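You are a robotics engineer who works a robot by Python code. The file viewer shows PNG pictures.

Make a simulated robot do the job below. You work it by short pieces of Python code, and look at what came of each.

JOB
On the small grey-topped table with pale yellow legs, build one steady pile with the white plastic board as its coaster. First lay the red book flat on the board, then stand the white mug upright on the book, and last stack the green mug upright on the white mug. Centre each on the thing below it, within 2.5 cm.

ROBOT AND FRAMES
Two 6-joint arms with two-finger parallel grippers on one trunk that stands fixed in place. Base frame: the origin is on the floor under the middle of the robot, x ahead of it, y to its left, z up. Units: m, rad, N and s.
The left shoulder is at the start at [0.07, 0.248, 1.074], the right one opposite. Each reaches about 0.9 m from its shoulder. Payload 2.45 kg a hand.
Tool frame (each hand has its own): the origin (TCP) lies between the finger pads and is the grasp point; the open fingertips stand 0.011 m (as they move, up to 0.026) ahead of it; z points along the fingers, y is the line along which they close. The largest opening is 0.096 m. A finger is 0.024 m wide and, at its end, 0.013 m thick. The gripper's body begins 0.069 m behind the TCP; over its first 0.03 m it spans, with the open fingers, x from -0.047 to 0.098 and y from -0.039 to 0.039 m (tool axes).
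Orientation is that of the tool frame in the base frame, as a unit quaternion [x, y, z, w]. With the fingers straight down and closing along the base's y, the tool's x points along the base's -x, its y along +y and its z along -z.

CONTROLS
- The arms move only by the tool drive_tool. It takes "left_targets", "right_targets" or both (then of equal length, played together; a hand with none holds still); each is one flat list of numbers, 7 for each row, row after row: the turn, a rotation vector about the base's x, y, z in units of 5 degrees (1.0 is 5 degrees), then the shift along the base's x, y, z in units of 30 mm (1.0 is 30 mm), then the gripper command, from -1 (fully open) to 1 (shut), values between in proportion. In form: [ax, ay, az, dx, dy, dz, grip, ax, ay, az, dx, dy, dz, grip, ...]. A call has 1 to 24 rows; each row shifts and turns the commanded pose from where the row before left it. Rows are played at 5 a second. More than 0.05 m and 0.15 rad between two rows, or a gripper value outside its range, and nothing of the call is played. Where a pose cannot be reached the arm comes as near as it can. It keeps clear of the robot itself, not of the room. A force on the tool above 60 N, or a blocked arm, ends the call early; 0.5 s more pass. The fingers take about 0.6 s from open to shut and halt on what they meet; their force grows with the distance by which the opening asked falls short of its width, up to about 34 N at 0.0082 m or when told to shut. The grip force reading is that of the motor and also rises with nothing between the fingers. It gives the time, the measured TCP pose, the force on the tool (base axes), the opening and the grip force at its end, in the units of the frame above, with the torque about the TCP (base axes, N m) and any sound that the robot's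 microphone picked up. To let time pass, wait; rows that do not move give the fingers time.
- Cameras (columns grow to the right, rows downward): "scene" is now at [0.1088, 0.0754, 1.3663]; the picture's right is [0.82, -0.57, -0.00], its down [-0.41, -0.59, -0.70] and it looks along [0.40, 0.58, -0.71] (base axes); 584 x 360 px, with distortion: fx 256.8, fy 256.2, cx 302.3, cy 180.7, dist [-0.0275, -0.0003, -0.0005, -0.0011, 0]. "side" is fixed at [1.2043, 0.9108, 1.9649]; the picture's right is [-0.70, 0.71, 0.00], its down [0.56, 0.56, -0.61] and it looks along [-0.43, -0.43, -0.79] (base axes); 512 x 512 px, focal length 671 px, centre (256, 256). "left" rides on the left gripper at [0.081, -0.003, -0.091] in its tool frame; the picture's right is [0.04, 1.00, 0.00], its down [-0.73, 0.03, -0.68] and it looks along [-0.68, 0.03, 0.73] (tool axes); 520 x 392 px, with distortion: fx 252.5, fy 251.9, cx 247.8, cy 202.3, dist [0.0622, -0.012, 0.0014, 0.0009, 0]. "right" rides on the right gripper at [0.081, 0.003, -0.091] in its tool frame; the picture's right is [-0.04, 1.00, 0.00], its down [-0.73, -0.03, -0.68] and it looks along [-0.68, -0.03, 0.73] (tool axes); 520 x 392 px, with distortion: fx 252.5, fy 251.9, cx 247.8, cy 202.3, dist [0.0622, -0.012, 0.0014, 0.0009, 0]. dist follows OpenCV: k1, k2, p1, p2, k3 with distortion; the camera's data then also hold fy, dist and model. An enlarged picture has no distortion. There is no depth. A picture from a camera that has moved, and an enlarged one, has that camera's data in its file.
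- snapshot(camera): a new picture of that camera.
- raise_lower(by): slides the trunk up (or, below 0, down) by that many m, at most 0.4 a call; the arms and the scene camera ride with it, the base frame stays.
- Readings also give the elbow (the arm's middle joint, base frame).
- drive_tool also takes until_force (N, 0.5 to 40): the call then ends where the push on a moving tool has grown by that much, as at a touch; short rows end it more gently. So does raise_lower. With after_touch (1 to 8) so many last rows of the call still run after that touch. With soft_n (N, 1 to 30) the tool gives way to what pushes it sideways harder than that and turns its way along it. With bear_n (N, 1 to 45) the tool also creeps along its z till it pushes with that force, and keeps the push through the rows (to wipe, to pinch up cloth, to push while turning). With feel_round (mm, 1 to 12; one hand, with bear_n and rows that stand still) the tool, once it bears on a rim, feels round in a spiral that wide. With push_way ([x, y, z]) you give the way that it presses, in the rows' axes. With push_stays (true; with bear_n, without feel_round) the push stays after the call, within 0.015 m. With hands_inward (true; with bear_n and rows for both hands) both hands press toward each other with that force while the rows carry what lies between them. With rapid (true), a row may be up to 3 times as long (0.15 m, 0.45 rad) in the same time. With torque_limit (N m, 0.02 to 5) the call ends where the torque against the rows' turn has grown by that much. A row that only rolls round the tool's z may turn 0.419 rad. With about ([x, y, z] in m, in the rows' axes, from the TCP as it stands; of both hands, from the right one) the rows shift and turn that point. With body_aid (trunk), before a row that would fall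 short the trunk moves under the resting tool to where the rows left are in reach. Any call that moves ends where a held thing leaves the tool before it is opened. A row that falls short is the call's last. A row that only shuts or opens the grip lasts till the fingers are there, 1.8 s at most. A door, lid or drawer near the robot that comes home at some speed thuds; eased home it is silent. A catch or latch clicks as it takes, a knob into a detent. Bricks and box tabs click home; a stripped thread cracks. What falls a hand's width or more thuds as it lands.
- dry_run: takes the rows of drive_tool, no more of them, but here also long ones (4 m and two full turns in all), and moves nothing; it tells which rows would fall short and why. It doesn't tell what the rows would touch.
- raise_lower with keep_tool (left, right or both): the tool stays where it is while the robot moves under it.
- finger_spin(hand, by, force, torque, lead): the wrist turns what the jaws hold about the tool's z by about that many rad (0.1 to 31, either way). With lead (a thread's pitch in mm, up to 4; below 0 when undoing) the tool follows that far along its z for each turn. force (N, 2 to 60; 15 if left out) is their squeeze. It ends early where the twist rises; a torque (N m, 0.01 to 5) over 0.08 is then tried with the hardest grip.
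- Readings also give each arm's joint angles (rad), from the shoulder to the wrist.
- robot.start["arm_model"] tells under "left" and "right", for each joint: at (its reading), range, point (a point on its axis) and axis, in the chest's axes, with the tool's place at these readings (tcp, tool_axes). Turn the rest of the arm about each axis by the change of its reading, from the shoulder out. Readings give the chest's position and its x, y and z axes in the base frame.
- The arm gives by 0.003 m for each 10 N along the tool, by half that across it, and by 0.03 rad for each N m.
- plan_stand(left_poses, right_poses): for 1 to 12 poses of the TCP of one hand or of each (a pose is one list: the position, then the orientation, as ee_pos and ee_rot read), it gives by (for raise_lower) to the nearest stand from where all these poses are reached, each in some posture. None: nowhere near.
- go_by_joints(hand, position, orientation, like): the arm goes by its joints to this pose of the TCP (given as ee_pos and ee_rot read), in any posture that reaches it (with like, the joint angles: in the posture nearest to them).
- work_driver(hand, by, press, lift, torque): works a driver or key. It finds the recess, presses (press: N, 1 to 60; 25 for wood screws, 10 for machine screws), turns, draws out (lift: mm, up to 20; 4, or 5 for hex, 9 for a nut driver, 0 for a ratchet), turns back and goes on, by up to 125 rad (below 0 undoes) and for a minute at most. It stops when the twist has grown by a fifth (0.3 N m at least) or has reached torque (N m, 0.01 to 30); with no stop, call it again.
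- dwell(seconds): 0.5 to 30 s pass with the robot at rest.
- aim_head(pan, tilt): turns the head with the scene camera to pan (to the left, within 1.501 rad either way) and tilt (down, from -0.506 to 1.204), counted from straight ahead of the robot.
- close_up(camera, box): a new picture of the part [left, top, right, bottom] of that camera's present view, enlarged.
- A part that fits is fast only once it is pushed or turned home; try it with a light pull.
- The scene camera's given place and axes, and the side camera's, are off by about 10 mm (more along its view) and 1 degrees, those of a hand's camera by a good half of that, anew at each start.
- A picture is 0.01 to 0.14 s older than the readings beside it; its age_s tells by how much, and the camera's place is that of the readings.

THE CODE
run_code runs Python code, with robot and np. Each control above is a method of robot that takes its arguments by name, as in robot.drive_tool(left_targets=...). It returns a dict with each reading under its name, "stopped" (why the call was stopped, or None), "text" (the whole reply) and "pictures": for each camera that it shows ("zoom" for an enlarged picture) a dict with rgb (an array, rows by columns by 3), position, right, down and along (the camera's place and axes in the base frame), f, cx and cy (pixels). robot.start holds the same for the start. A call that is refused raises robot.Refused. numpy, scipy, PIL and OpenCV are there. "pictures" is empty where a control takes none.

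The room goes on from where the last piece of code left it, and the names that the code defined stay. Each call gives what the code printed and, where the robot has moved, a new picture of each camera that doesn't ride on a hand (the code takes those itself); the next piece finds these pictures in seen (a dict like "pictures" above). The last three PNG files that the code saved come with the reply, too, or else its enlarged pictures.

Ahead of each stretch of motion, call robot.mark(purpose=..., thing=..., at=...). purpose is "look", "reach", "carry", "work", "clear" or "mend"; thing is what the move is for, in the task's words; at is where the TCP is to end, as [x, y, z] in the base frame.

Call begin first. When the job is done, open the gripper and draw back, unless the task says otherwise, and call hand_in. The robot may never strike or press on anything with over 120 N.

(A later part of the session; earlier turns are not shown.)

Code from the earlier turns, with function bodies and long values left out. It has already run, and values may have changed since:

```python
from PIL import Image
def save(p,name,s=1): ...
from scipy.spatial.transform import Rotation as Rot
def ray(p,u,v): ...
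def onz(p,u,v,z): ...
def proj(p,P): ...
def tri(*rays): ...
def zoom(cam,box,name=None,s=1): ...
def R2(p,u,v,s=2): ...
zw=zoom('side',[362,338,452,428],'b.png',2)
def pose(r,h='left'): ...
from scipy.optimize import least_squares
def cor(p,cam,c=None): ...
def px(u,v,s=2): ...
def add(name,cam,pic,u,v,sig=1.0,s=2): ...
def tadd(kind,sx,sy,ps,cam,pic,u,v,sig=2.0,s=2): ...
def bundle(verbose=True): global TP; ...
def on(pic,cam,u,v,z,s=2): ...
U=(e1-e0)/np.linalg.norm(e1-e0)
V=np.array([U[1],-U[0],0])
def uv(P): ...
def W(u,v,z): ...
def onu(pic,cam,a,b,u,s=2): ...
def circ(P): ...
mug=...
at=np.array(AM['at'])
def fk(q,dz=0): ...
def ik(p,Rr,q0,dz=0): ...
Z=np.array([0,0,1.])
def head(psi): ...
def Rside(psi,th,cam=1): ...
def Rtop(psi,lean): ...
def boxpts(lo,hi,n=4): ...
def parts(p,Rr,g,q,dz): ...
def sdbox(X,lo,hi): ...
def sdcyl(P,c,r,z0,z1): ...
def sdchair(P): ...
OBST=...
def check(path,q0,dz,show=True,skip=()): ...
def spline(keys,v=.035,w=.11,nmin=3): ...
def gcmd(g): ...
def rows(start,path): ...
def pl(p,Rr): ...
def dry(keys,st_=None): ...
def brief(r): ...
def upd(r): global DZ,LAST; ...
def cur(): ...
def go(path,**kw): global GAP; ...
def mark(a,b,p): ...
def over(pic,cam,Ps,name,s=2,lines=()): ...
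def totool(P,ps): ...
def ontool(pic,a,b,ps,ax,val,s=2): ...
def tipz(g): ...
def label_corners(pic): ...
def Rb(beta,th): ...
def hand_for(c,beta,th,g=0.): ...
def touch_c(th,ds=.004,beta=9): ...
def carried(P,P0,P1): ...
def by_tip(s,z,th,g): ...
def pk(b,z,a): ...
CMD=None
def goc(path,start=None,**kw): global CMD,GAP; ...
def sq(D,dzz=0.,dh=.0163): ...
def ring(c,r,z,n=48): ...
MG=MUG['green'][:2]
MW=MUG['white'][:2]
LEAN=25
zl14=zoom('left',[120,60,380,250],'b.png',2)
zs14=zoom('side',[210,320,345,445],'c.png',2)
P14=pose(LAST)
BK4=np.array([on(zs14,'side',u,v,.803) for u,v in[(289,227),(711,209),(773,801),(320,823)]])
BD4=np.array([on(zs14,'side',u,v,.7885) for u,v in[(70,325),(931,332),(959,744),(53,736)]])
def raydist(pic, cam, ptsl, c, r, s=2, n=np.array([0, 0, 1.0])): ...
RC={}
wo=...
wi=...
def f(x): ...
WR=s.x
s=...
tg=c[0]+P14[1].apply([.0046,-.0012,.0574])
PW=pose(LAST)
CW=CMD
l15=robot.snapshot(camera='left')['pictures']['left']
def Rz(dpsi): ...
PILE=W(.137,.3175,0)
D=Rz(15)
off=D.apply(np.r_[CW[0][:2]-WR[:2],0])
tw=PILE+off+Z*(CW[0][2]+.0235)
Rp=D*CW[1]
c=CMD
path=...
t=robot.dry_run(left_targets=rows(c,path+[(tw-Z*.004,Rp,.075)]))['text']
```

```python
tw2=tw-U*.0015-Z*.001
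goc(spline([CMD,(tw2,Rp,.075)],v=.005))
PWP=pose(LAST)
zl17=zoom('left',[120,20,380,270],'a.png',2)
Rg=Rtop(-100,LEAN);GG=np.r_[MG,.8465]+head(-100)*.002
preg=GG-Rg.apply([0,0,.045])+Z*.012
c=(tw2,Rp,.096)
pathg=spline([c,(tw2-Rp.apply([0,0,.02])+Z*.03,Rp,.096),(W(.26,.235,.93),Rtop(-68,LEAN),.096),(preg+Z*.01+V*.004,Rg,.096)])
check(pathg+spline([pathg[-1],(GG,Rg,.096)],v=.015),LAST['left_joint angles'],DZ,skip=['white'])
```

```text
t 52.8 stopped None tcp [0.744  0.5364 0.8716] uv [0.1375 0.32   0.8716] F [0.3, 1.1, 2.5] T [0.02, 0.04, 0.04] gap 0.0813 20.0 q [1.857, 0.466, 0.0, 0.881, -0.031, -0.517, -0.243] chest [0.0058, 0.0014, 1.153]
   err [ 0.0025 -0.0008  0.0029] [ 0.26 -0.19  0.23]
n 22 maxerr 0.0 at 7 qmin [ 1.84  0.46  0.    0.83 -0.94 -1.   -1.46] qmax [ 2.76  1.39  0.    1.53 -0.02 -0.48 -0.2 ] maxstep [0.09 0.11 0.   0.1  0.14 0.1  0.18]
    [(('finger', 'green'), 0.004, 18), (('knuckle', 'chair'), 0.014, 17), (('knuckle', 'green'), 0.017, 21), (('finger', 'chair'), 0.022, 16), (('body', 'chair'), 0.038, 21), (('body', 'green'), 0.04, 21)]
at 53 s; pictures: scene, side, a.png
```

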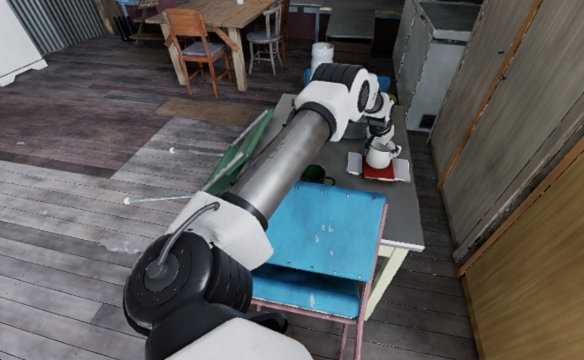

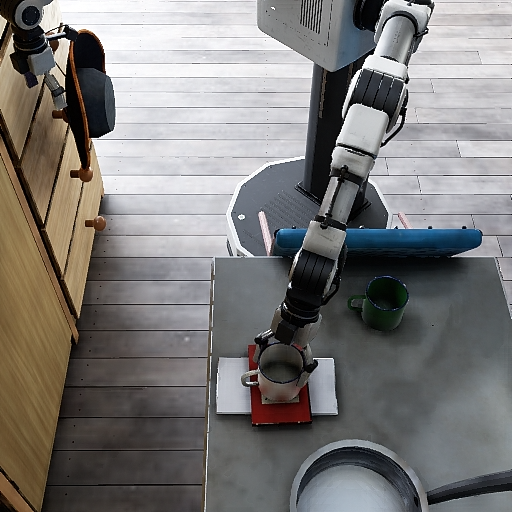

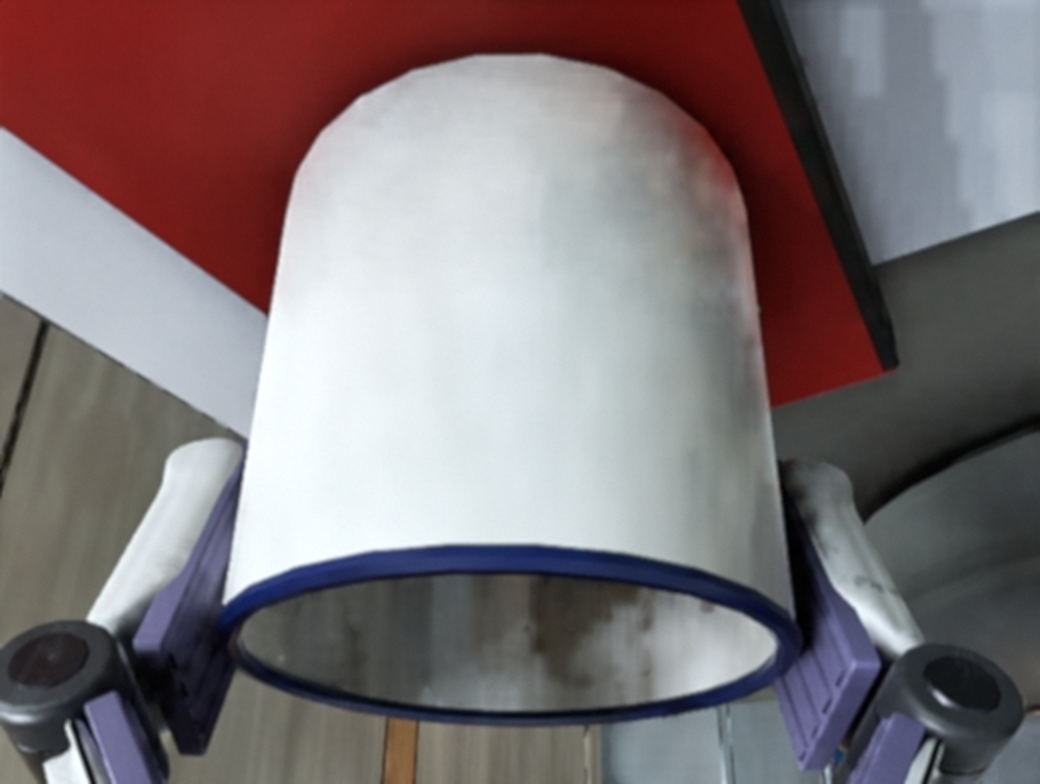

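```python
MW=PILE[:2].copy();OBST['white']=lambda P:sdcyl(P,MW,.0425,.803,.886)
Rg=Rtop(-110,LEAN);GG=np.r_[MG,.8465]+head(-110)*.002
preg=GG-Rg.apply([0,0,.045])+Z*.014+V*.003
c=(tw2+U*.001+Z*.001,Rp,.096)
pathg=spline([c,(c[0]-Rp.apply([0,0,.015])+Z*.032,Rp,.096),(W(.26,.24,.93),Rtop(-70,LEAN),.096),(preg,Rg,.096)])
q=check(pathg+spline([pathg[-1],(GG,Rg,.096)],v=.015),LAST['left_joint angles'],DZ)
print('elbow',uv(fk(q,DZ)[2][3]))
print([round(float(min(OBST['white'](parts(a,b,.094,at,DZ)['finger'][0]))),4) for a,b,g in pathg[:7]])
t=robot.dry_run(left_targets=rows(CMD,[c,c]+pathg+[(GG,Rg,.096)]))['text'];print(t,len(pathg))
```

```text
n 22 maxerr 0.0 at 13 qmin [ 1.84  0.46  0.    0.83 -0.66 -0.97 -1.72] qmax [ 2.56  1.25  0.    1.45 -0.02 -0.5  -0.21] maxstep [0.07 0.08 0.   0.1  0.07 0.07 0.19]
    [(('finger', 'green'), 0.004, 19), (('finger', 'white'), 0.005, 0), (('knuckle', 'green'), 0.017, 21), (('knuckle', 'chair'), 0.02, 18), (('knuckle', 'white'), 0.022, 0), (('finger', 'chair'), 0.026, 18)]
elbow [ 0.5558 -0.0236  1.2378]
[0.0039, 0.0073, 0.017, 0.0222, 0.0328, 0.0485, 0.0706]
every row is in reach 16
at 53 s; pictures: scene, side
```

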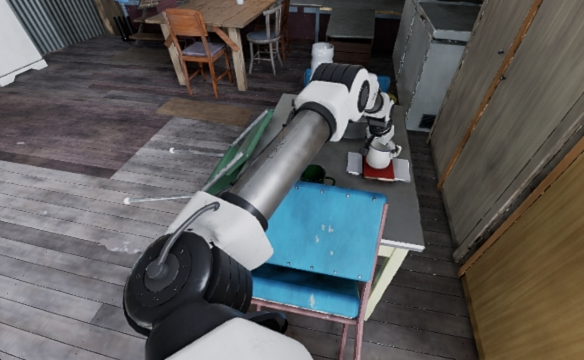

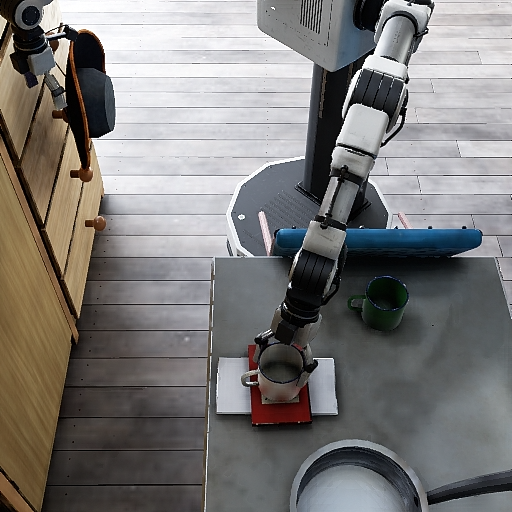

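```python
mark('clear','white mug',c[0])
goc([(c[0],Rp,.086),c])
zl18=zoom('left',[120,20,380,270]);P18=pose(LAST)
mark('reach','green mug',GG)
goc(pathg)
P19=pose(LAST)
zl19=zoom('left',[120,60,380,250],'a.png',2)
zs19=zoom('side',[232,330,322,420],'b.png',2)
zc19=zoom('scene',[340,128,420,188],'c.png',2)
```

```text
t 53.6 stopped None tcp [0.7447 0.536  0.8721] uv [0.1367 0.3202 0.8721] F [0.6, 0.7, 0.6] T [-0.01, 0.01, 0.02] gap 0.0959 0.1 q [1.855, 0.466, 0.0, 0.881, -0.028, -0.517, -0.244] chest [0.0061, 0.0014, 1.1529]
   err [ 0.0007 -0.0006  0.0024] [ 0.14 -0.07  0.19]
t 57.1 stopped None tcp [0.4649 0.5915 0.9023] uv [0.3737 0.1614 0.9023] F [0.6, 0.3, -0.1] T [-0.01, 0.03, 0.0] gap 0.0959 0.0 q [2.625, 1.29, 0.0, 1.47, -0.735, -0.993, -1.503] chest [0.0055, 0.0036, 1.1534]
   err [0.0008 0.0002 0.001 ] [-0.16 -0.07  0.15]
at 57 s; pictures: scene, side, a.png, b.png, c.png
```

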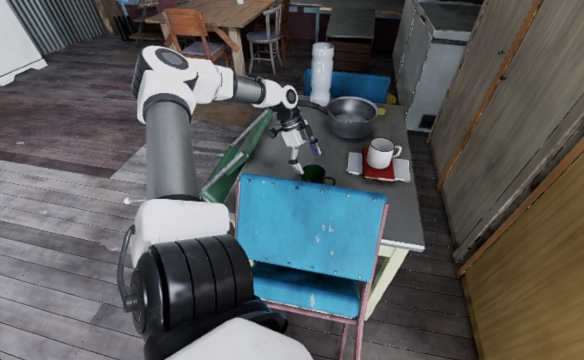

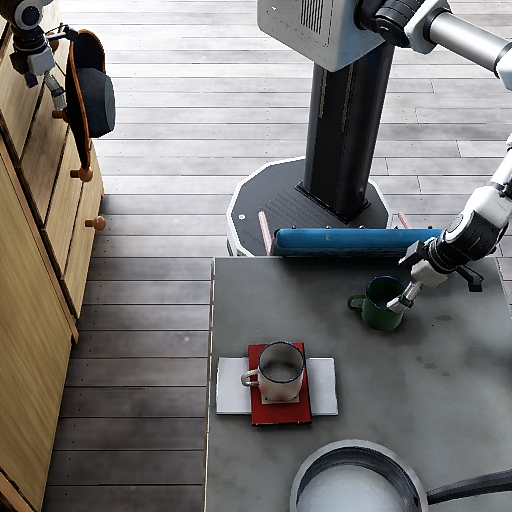

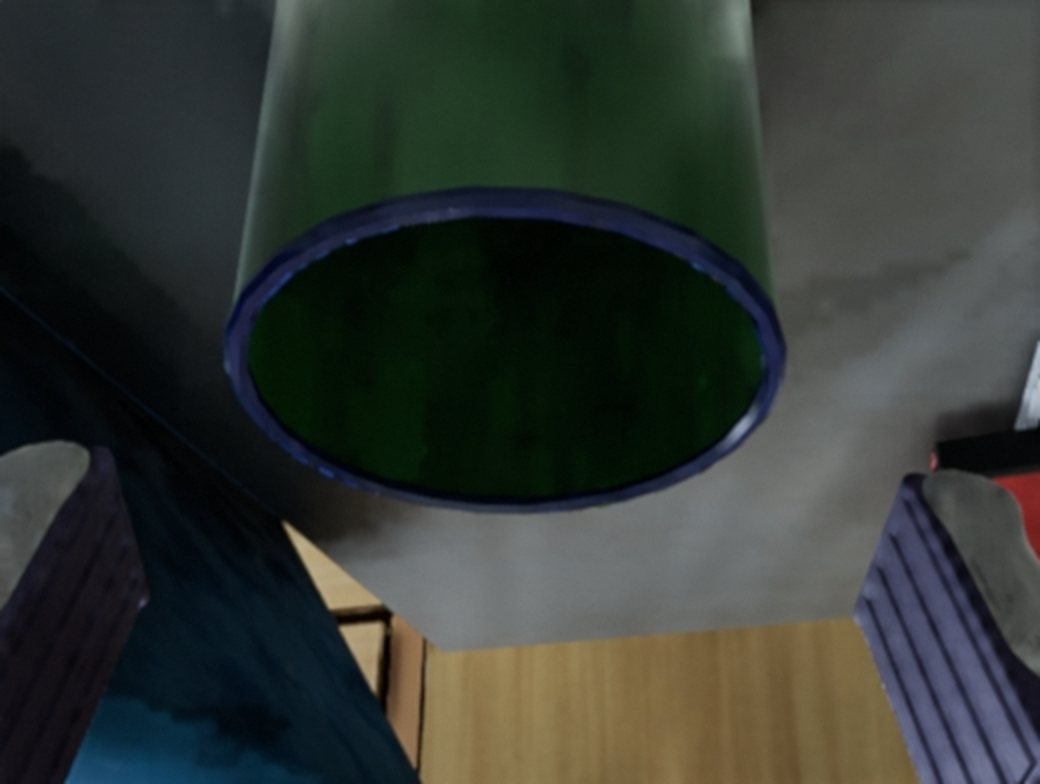

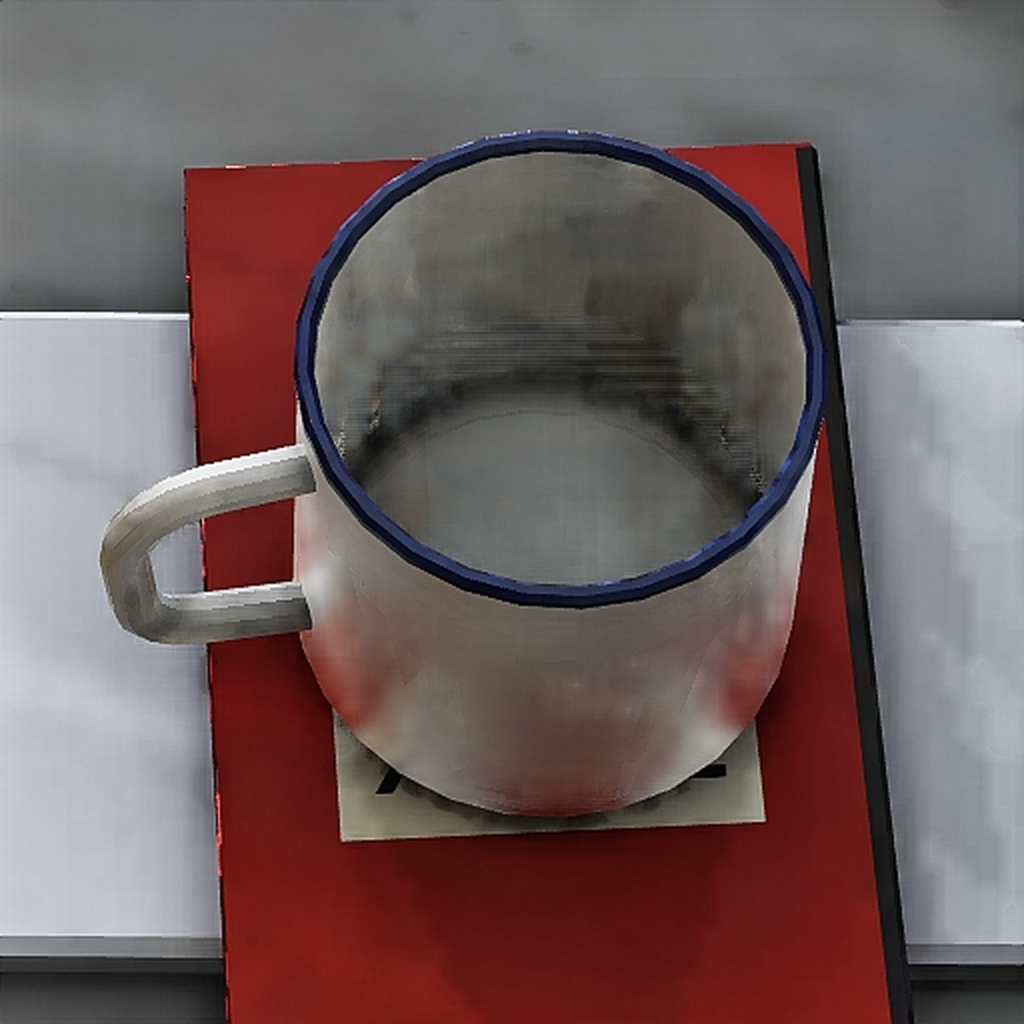

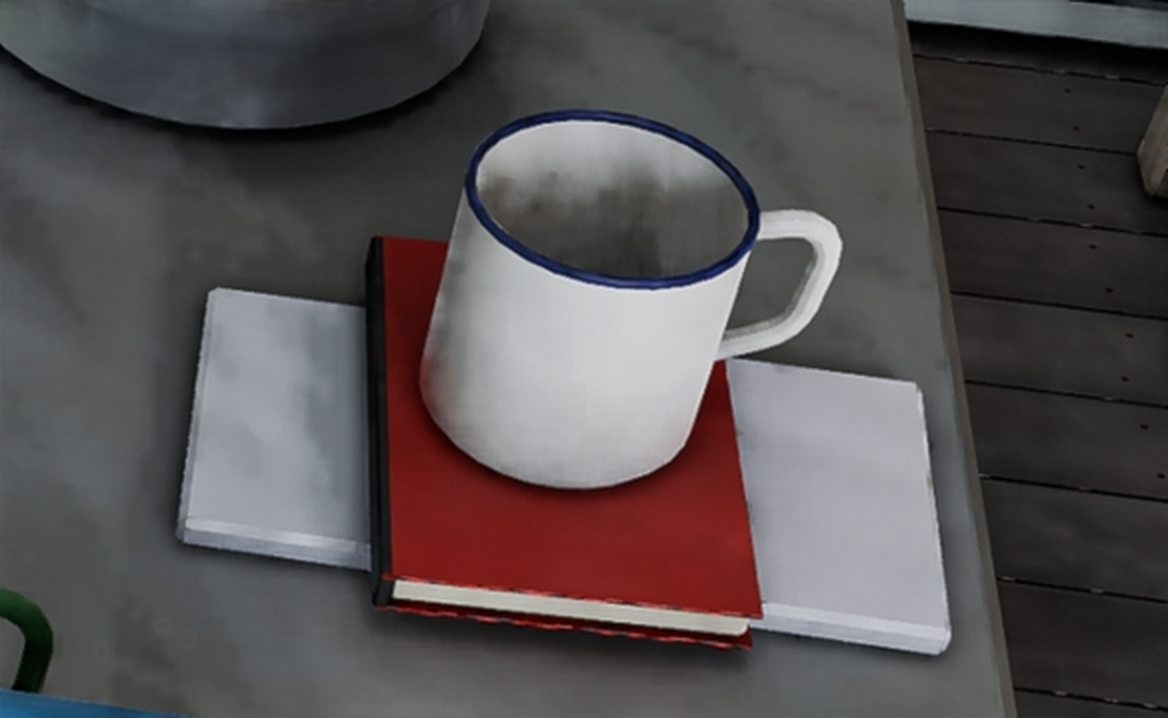

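```python
go_=[(224,350),(238,293),(308,229),(400,197),(500,186),(610,199),(705,240),(770,299),(787,357),(763,420),(698,474),(605,503),(510,513),(405,500),(315,469),(254,416)]
gi=[(247,350),(274,287),(346,243),(436,221),(526,218),(626,237),(706,277),(762,350),(742,413),(677,465),(597,489),(507,498),(407,486),(327,457),(268,408)]
R_=.0405
s=least_squares(lambda x:np.r_[raydist(zl19,'left',go_,x[:3],R_)-x[3],raydist(zl19,'left',gi,x[:3],R_)+x[3]],[*MG,.858,.002],diff_step=1e-4,x_scale=.001);GR=s.x;tl=totool(s.x[:3],P19);print(s.x,np.abs(s.fun).max(),tl)
d=tl+[0,.0021,0]-[-.004,0,-.012];print(d)
c=CMD;tg=c[0]+P19[1].apply(d);print(uv(tg))
path=spline([c,(tg,c[1],.096)],v=.018);check(path,LAST['left_joint angles'],DZ)
if abs(tg[2]-.8465)<.004 and abs(d[1])<.004:
    goc(path)
    if np.linalg.norm(LAST['left_force'])<2.5:
        goc([(tg,c[1],.086),(tg,c[1],.075)])
    PGm=pose(LAST);CG=CMD
    zl20=zoom('left',[120,20,380,270],'a.png',2)
    zs20=zoom('side',[335,235,445,345],'b.png',2)
    save(zl18,'c.png',2)
```

```text
[0.4703 0.5737 0.8618 0.0016] 0.0005957361467853733 [ 0.0005 -0.0027  0.0445]
[ 0.0045 -0.0006  0.0565]
[0.3543 0.1539 0.8482]
n 6 maxerr 0.0 at 4 qmin [ 2.32  1.13  0.    1.44 -0.64 -0.95 -1.73] qmax [ 2.54  1.24  0.    1.45 -0.4  -0.78 -1.57] maxstep [0.08 0.05 0.   0.02 0.09 0.05 0.06]
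    [(('finger', 'green'), 0.003, 3), (('knuckle', 'green'), 0.016, 5), (('knuckle', 'chair'), 0.02, 2), (('finger', 'chair'), 0.026, 0), (('body', 'chair'), 0.04, 5), (('body', 'green'), 0.042, 5)]
t 58.6 stopped None tcp [0.4715 0.5747 0.8504] uv [0.3571 0.1542 0.8504] F [0.4, 0.3, 0.2] T [0.0, 0.0, -0.01] gap 0.0959 0.0 q [2.374, 1.171, 0.0, 1.473, -0.494, -0.791, -1.67] chest [0.0057, 0.0034, 1.1534]
   err [0.0028 0.0003 0.0022] [ 0.12  0.11 -0.02]
t 60.0 stopped None tcp [0.4713 0.5745 0.8508] uv [0.3571 0.1539 0.8508] F [0.1, 0.7, 1.7] T [-0.03, -0.04, -0.01] gap 0.0831 33.2 q [2.374, 1.171, 0.0, 1.473, -0.492, -0.792, -1.67] chest [0.0055, 0.0032, 1.1535]
   err [0.0028 0.     0.0026] [-0.02  0.1   0.03]
at 60 s; pictures: scene, side, a.png, b.png, c.png
```

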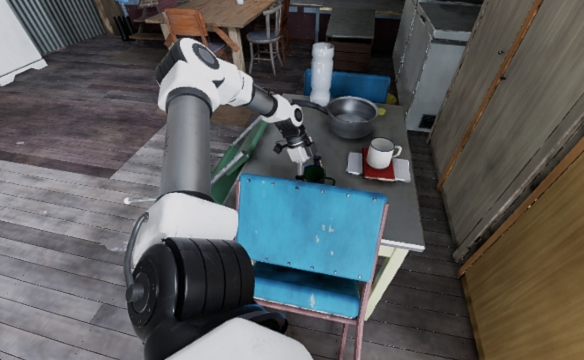

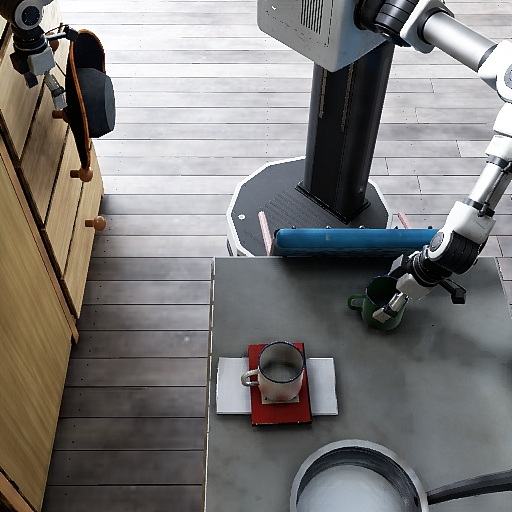

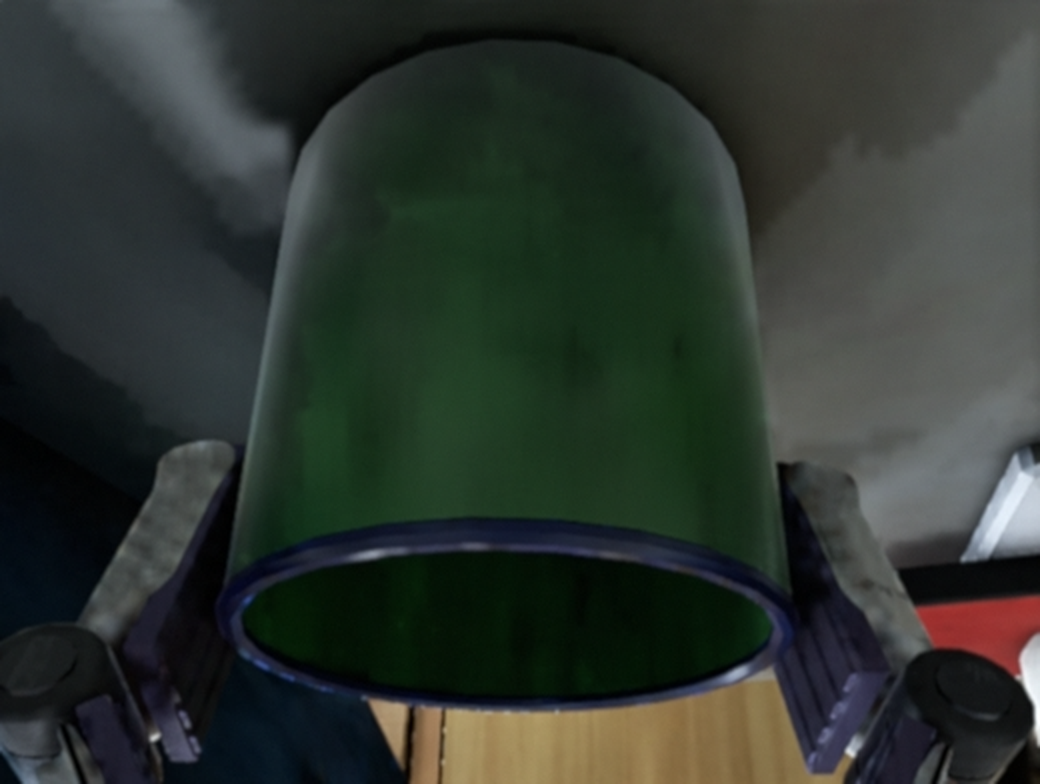

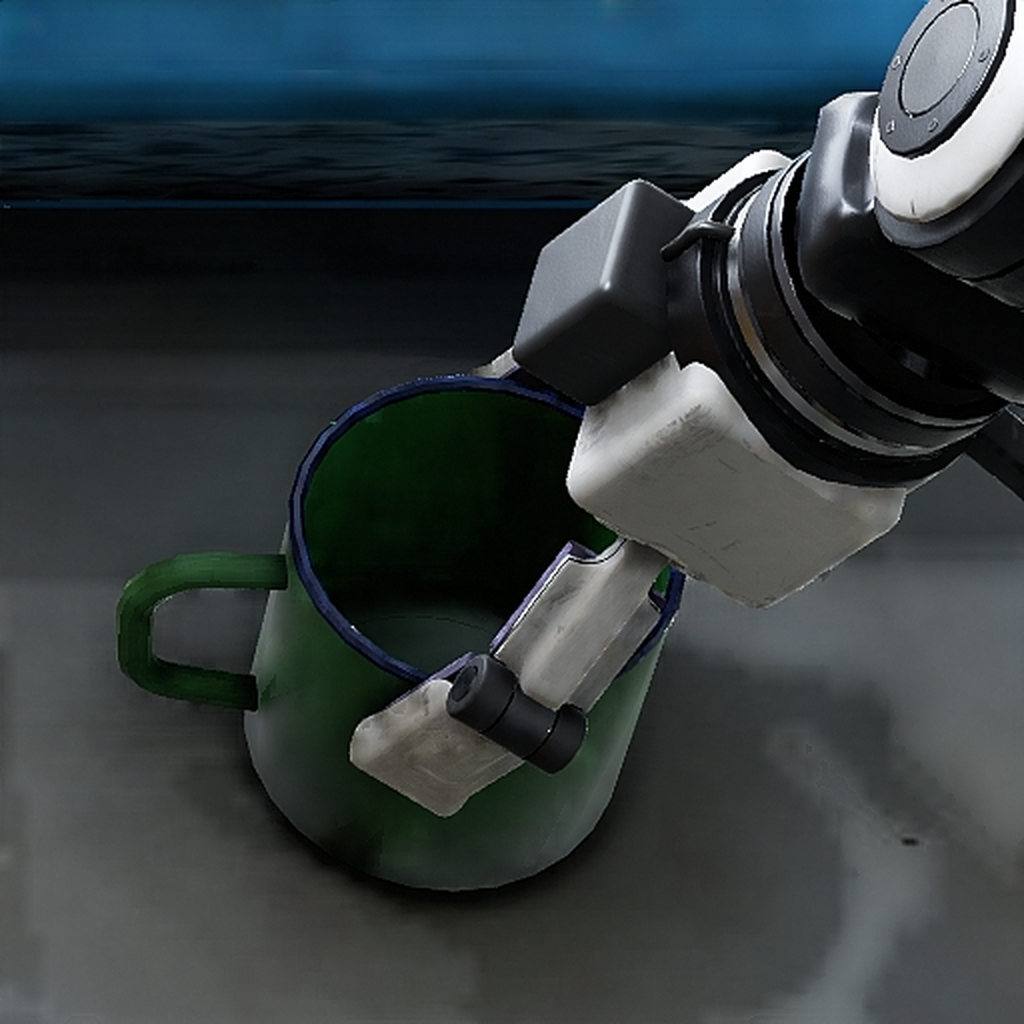

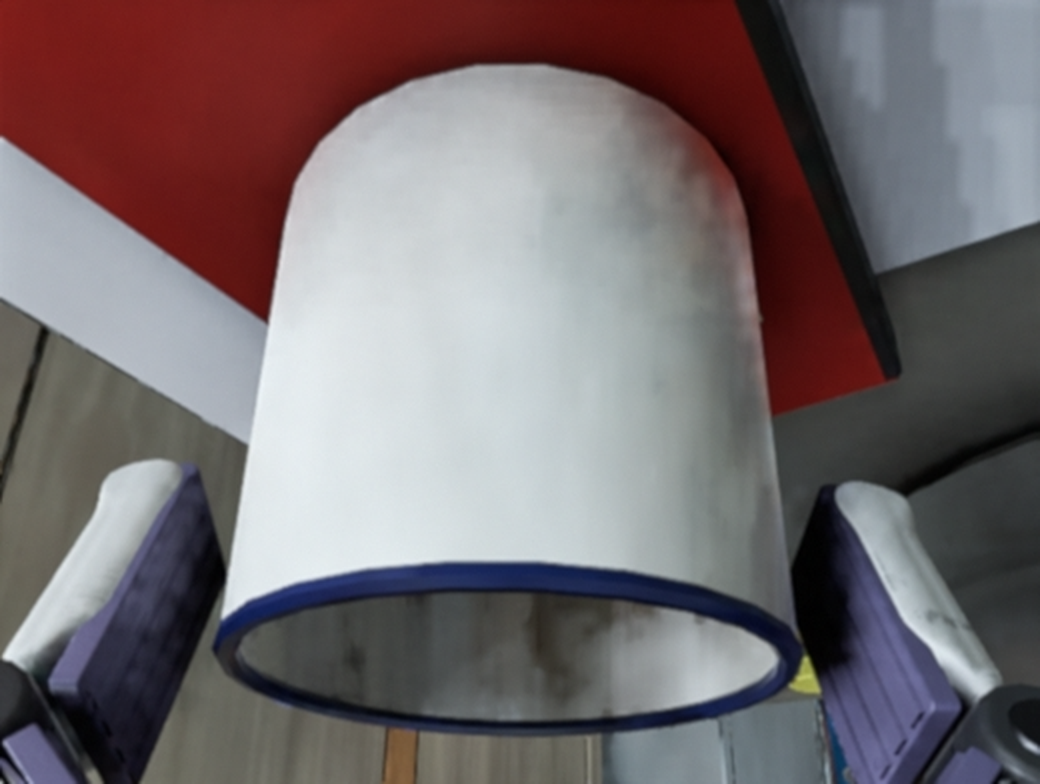

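```python
w18o=[(213,650),(232,614),(300,584),(400,566),(510,562),(620,570),(720,593),(785,627),(805,662),(780,694),(700,720),(600,733),(500,735),(400,729),(300,710),(235,682)]
w18i=[(240,648),(275,622),(350,602),(450,592),(550,592),(650,602),(740,627),(778,660),(750,688),(660,711),(560,720),(450,718),(350,705),(270,680)]
w18b=[(296,183),(318,143),(356,108),(420,75),(478,64),(545,65),(610,78),(665,108),(708,142),(737,185)]
g20o=[(216,612),(235,574),(300,543),(400,522),(505,517),(615,525),(715,551),(778,587),(796,626),(772,660),(695,689),(600,705),(500,710),(400,703),(300,680),(238,650)]
g20i=[(243,612),(278,583),(352,561),(450,551),(550,552),(650,564),(735,590),(771,627),(743,657),(655,684),(560,695),(450,694),(350,677),(272,648)]
g20b=[(299,155),(328,110),(372,77),(430,51),(495,39),(560,42),(625,61),(675,88),(713,122),(738,165)]
def fitmug(pic,o,i,b,x0):
    f=lambda x:np.r_[raydist(pic,'left',o,x[:3],R_)-x[3],raydist(pic,'left',i,x[:3],R_)+x[3],raydist(pic,'left',b,x[:3]-Z*x[4],x[5])]
    s=least_squares(f,[*x0,.0016,.079,.041],diff_step=1e-4,x_scale=.001);print(s.x,np.abs(s.fun).max());return s.x
W18=fitmug(zl18,w18o,w18i,w18b,[*PILE[:2],.885]);G20=fitmug(zl20,g20o,g20i,g20b,GR[:3])
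print(totool(W18[:3],P18),totool(G20[:3],PGm),uv(W18[:3]))
ws_o=[(295,360),(315,262),(385,182),(470,140),(560,130),(660,146),(750,200),(808,278),(828,370),(812,462),(750,547),(660,596),(570,608),(470,594),(380,543),(315,460)]
ws_b=[(302,645),(335,712),(400,771),(480,806),(560,817),(640,802),(710,767),(757,714),(785,650)]
wc_o=[(464,185),(480,143),(525,117),(585,109),(660,121),(725,158),(760,215),(745,255),(700,282),(640,290),(560,275),(497,238)]
wc_b=[(420,390),(437,425),(480,462),(530,483),(580,489),(635,478),(683,450)]
f=lambda x:np.r_[raydist(zs19,'side',ws_o,x[:3],x[3])-.0016,raydist(zc19,'scene',wc_o,x[:3],x[3])-.0016,raydist(zs19,'side',ws_b,x[:3]-Z*x[4],x[5]),raydist(zc19,'scene',wc_b,x[:3]-Z*x[4],x[5])]
s=least_squares(f,[*W18[:3],.0405,.079,.041],diff_step=1e-4,x_scale=.001);WS=s.x;print(WS,uv(WS[:3]),np.abs(s.fun).max())
```

```text
[0.7448 0.5351 0.8863 0.0015 0.0774 0.0421] 0.0006427078700101531
[0.4713 0.5709 0.861  0.0016 0.0766 0.0431] 0.0009214229344170769
[-0.006  -0.0009 -0.0129] [-0.0073 -0.0016 -0.0079] [0.136  0.3197 0.8863]
[0.7429 0.5372 0.8837 0.0412 0.0782 0.0417] [0.1388 0.3198 0.8837] 0.0008353631381742501
at 60 s; pictures: none, as the robot has not moved
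```

```python
D=Rz(77);Rgp=D*CG[1]
rimT=W18[:3]+Z*.080+head(-13)*.0008
tgp=rimT+D.apply(PGm[0]-G20[:3])-(U*.0012-V*.0005+Z*.0012)   # allow for the usual offset of reading to aim
print(uv(tgp))
c=CMD
path=spline([c,(c[0]+Z*.04+V*.012,c[1],.075),(W(.29,.25,.975),Rz(32)*c[1],.075),(tgp+Z*.032+U*.035-V*.012,Rz(70)*c[1],.075),(tgp+Z*.02+U*.003,Rgp,.075),(tgp+Z*.007,Rgp,.075)],v=.026,w=.115)
OBST.pop('green');check([(a,b,.083) for a,b,g in path],LAST['left_joint angles'],DZ)
bot=ring(G20,.043,G20[2]-.079,16);print([round(float(min(OBST['white'](carried(bot,PGm,k)).min(),sdchair(carried(bot,PGm,k)).min())),3) for k in path])
t=robot.dry_run(left_targets=rows(c,path))['text'];print(t)
if 'every row' in t:
    mark('carry','green mug',tgp)
    goc(path);P21=pose(LAST)
    zl21=zoom('left',[120,20,380,270]);zl22=zoom('left',[160,0,340,120],'a.png',2)
    zs21=zoom('side',[232,305,332,410],'b.png',2)
    zc21=zoom('scene',[340,112,425,182],'c.png',2)
```

```text
[0.1377 0.3191 0.9549]
n 17 maxerr 0.0 at 0 qmin [ 2.01  0.47  0.    0.89 -0.47 -0.92 -1.71] qmax [ 2.45  1.15  0.    1.44 -0.14 -0.63 -0.17] maxstep [0.08 0.07 0.   0.11 0.07 0.06 0.15]
    [(('knuckle', 'chair'), 0.03, 1), (('finger', 'chair'), 0.036, 1), (('body', 'chair'), 0.045, 0), (('finger', 'white'), 0.055, 16), (('finger', 'table'), 0.056, 0), (('flange', 'chair'), 0.07, 0)]
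[0.093, 0.089, 0.086, 0.088, 0.093, 0.103, 0.101, 0.083, 0.065, 0.047, 0.034, 0.031, 0.032, 0.032, 0.025, 0.014, 0.007]
every row is in reach
t 63.9 stopped None tcp [0.7432 0.5364 0.9637] uv [0.1381 0.3195 0.9637] F [0.7, -0.5, -0.1] T [-0.02, -0.01, 0.02] gap 0.0831 33.2 q [2.047, 0.478, 0.0, 0.942, -0.171, -0.639, -0.152] chest [0.006, 0.0014, 1.153]
   err [0.0004 0.0004 0.0018] [0.11 0.4  0.08]
at 64 s; pictures: scene, side, a.png, b.png, c.png
```

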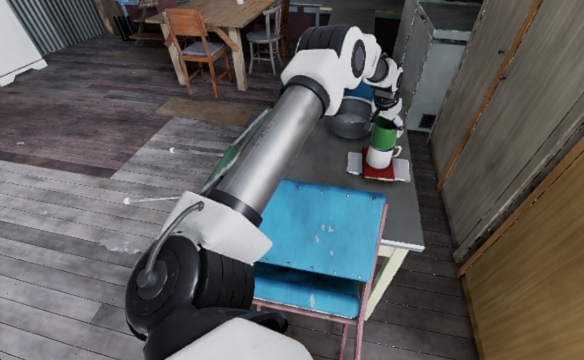

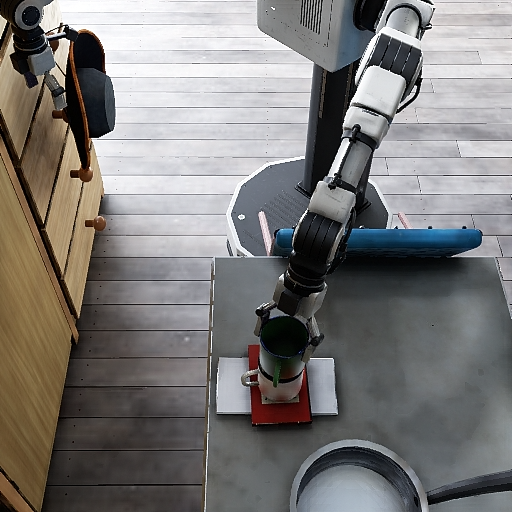

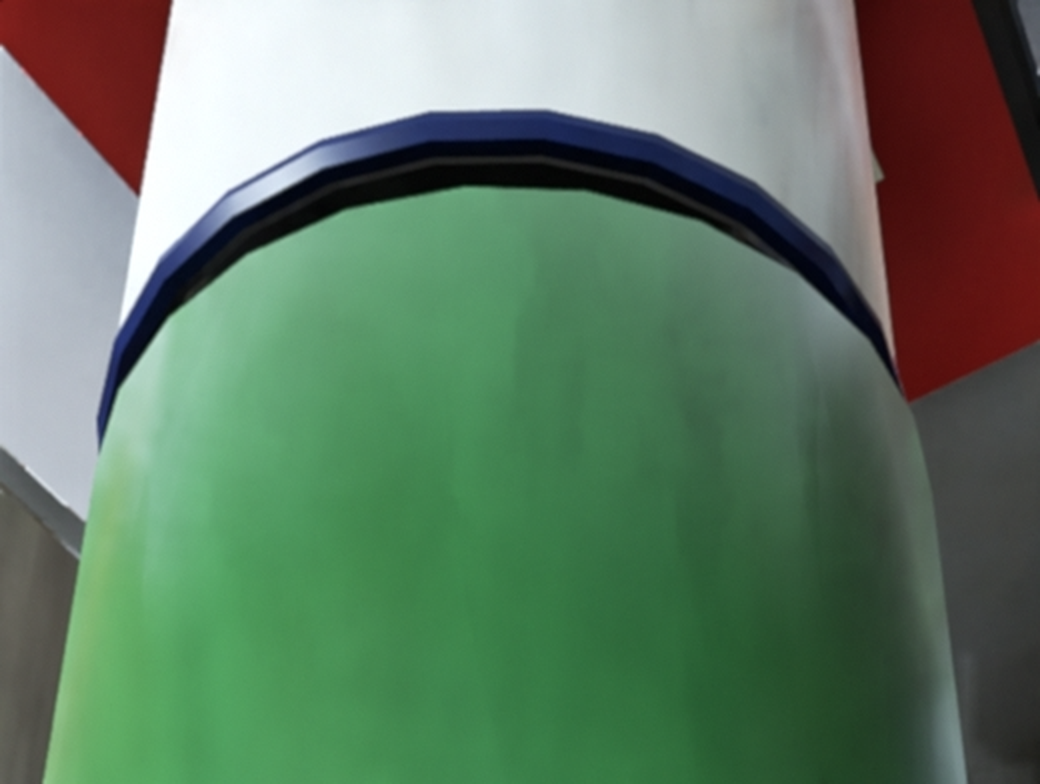

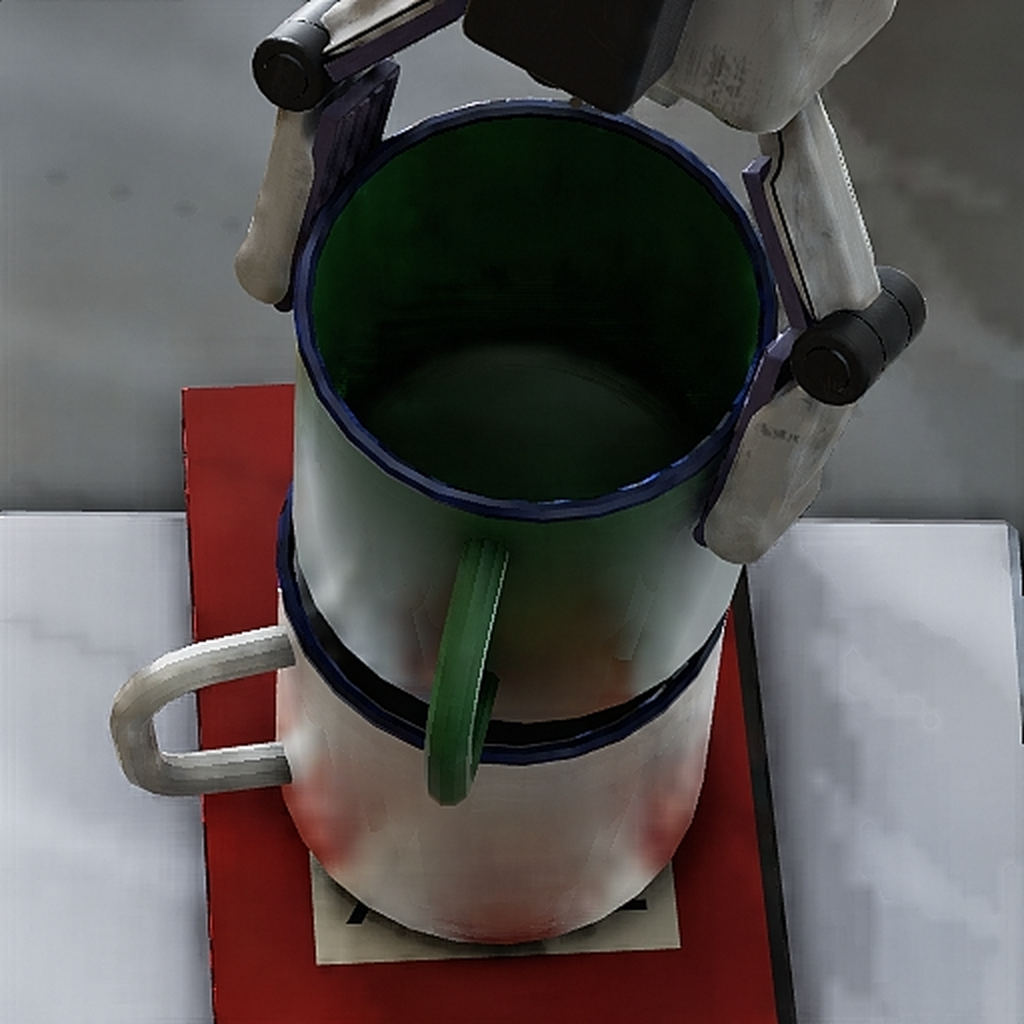

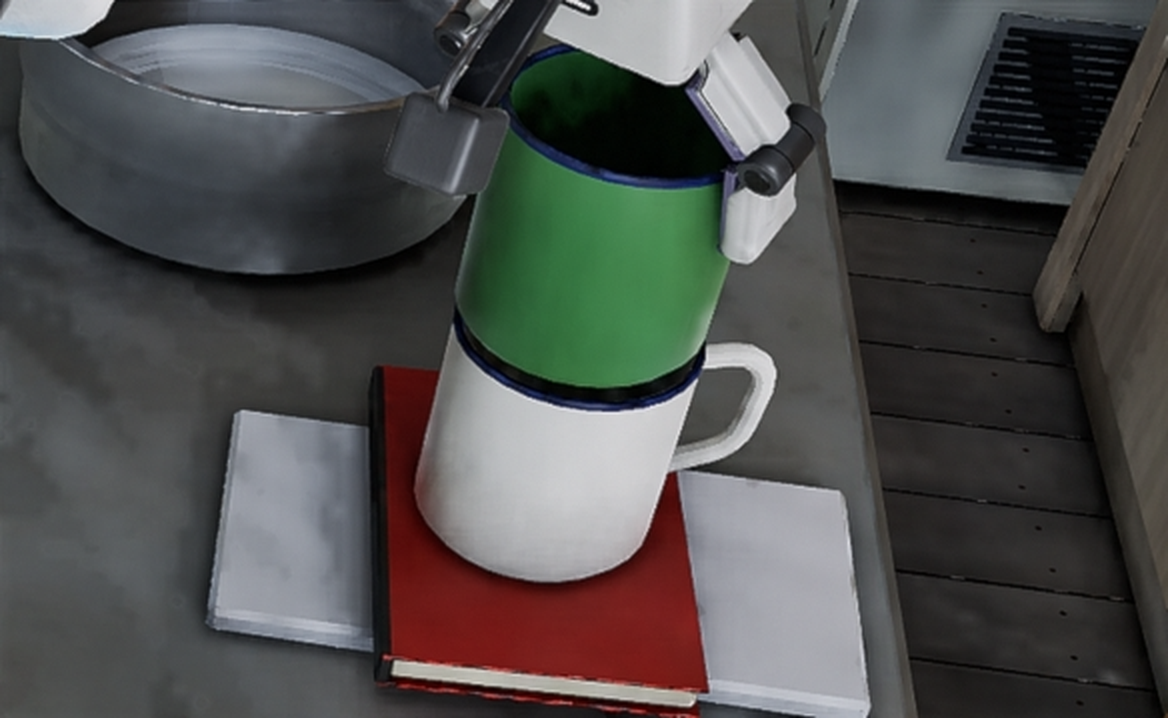

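```python
views=[(zl22,'left',[(97,418),(112,345),(160,262),(228,193),(320,141),(428,112),(550,109),(660,134),(755,183),(828,247),(878,322)],[(120,388),(168,316),(245,254),(345,210),(463,185),(585,190),(700,218),(800,273),(870,342),(912,412)]),
(zs21,'side',[(276,555),(283,605),(305,652),(340,697),(385,733),(490,764),(540,764),(590,751),(640,725),(685,688),(715,645)],[(296,565),(313,605),(350,655),(395,688),(425,703),(505,722),(560,723),(610,708),(660,683),(705,643),(730,603)]),
(zc21,'scene',[(453,328),(468,355),(505,385),(555,405),(605,412),(655,405),(690,387),(704,365)],[(455,300),(470,330),(505,360),(550,381),(600,388),(645,382),(685,365),(705,342)])]
def relfit(views):
    def f(x):
        r=[]
        for i,(pic,cam,a,b) in enumerate(views):
            cc=W18[:3]+x[5+3*i:8+3*i]*.001
            r+=list(raydist(pic,cam,a,cc,x[3]*.001)-.0016)+list(raydist(pic,cam,b,cc+x[:3]*.001,x[4]*.001))+list(x[5+3*i:8+3*i]*.00005)
        return np.array(r)*1000
    s=least_squares(lambda y:f(y-100),np.r_[0,0,8,40.7,41.7,np.zeros(9)]+100,diff_step=1e-3);x=s.x-100
    print('du,dv,dz mm',x[:3]@U,x[:3]@V,x[2],'radii',x[3:5],'shifts',x[5:].round(1),'res',np.abs(s.fun).max());return x[:3]*.001
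dl=relfit(views)
print('pred',uv(carried(G20[:3]-Z*.0775,PGm,P21))-uv(W18[:3]))
a=np.asarray(zl20['rgb']).astype(float);b=np.asarray(zl21['rgb']).astype(float)
Image.fromarray(np.hstack([a,b]).astype(np.uint8)).save('a.png')
```

```text
du,dv,dz mm 1.921563503248384 -1.5135126246980124 10.345088592568203 radii [41.0979 41.8545] shifts [-1.3  0.2  0.5 -0.5  2.6  0.2 -1.3  1.9 -2.5] res 0.8286668645794716
pred [-0.0005  0.0015  0.01  ]
at 64 s; pictures: a.png
```

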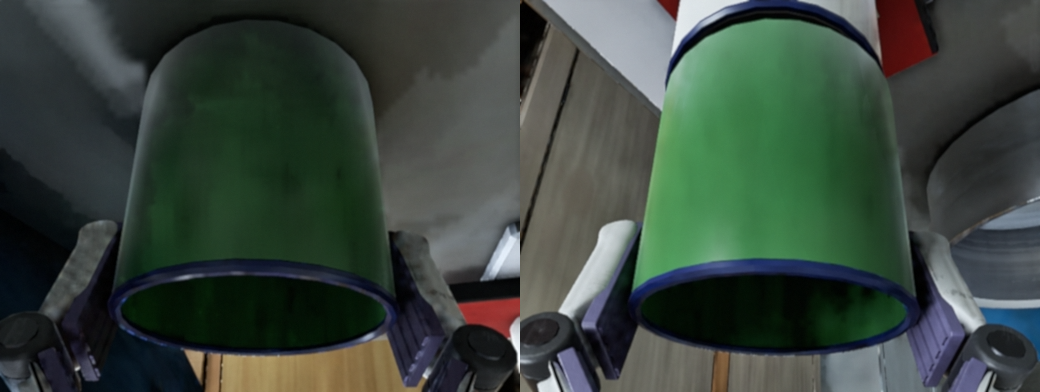

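```python
c=CMD;t1=c[0]-U*.0022+V*.0022-Z*.0068
goc([(c[0]-U*.0018+V*.0018-Z*.003,c[1],.075),(t1,c[1],.075)])
zl23=zoom('left',[160,0,340,120],'a.png',2)
zs23=zoom('side',[232,305,332,410],'b.png',2)
zc23=zoom('scene',[340,112,425,182],'c.png',2)
```

```text
t 65.3 stopped None tcp [0.7439 0.5365 0.9586] uv [0.1376 0.32   0.9586] F [-0.5, 0.3, 0.7] T [-0.01, -0.06, 0.0] gap 0.0831 33.6 q [2.025, 0.475, 0.0, 0.92, -0.154, -0.639, -0.162] chest [0.0055, 0.0013, 1.1531]
   err [ 0.0021 -0.0012  0.0035] [0.03 0.15 0.06]
at 65 s; pictures: scene, side, a.png, b.png, c.png
```

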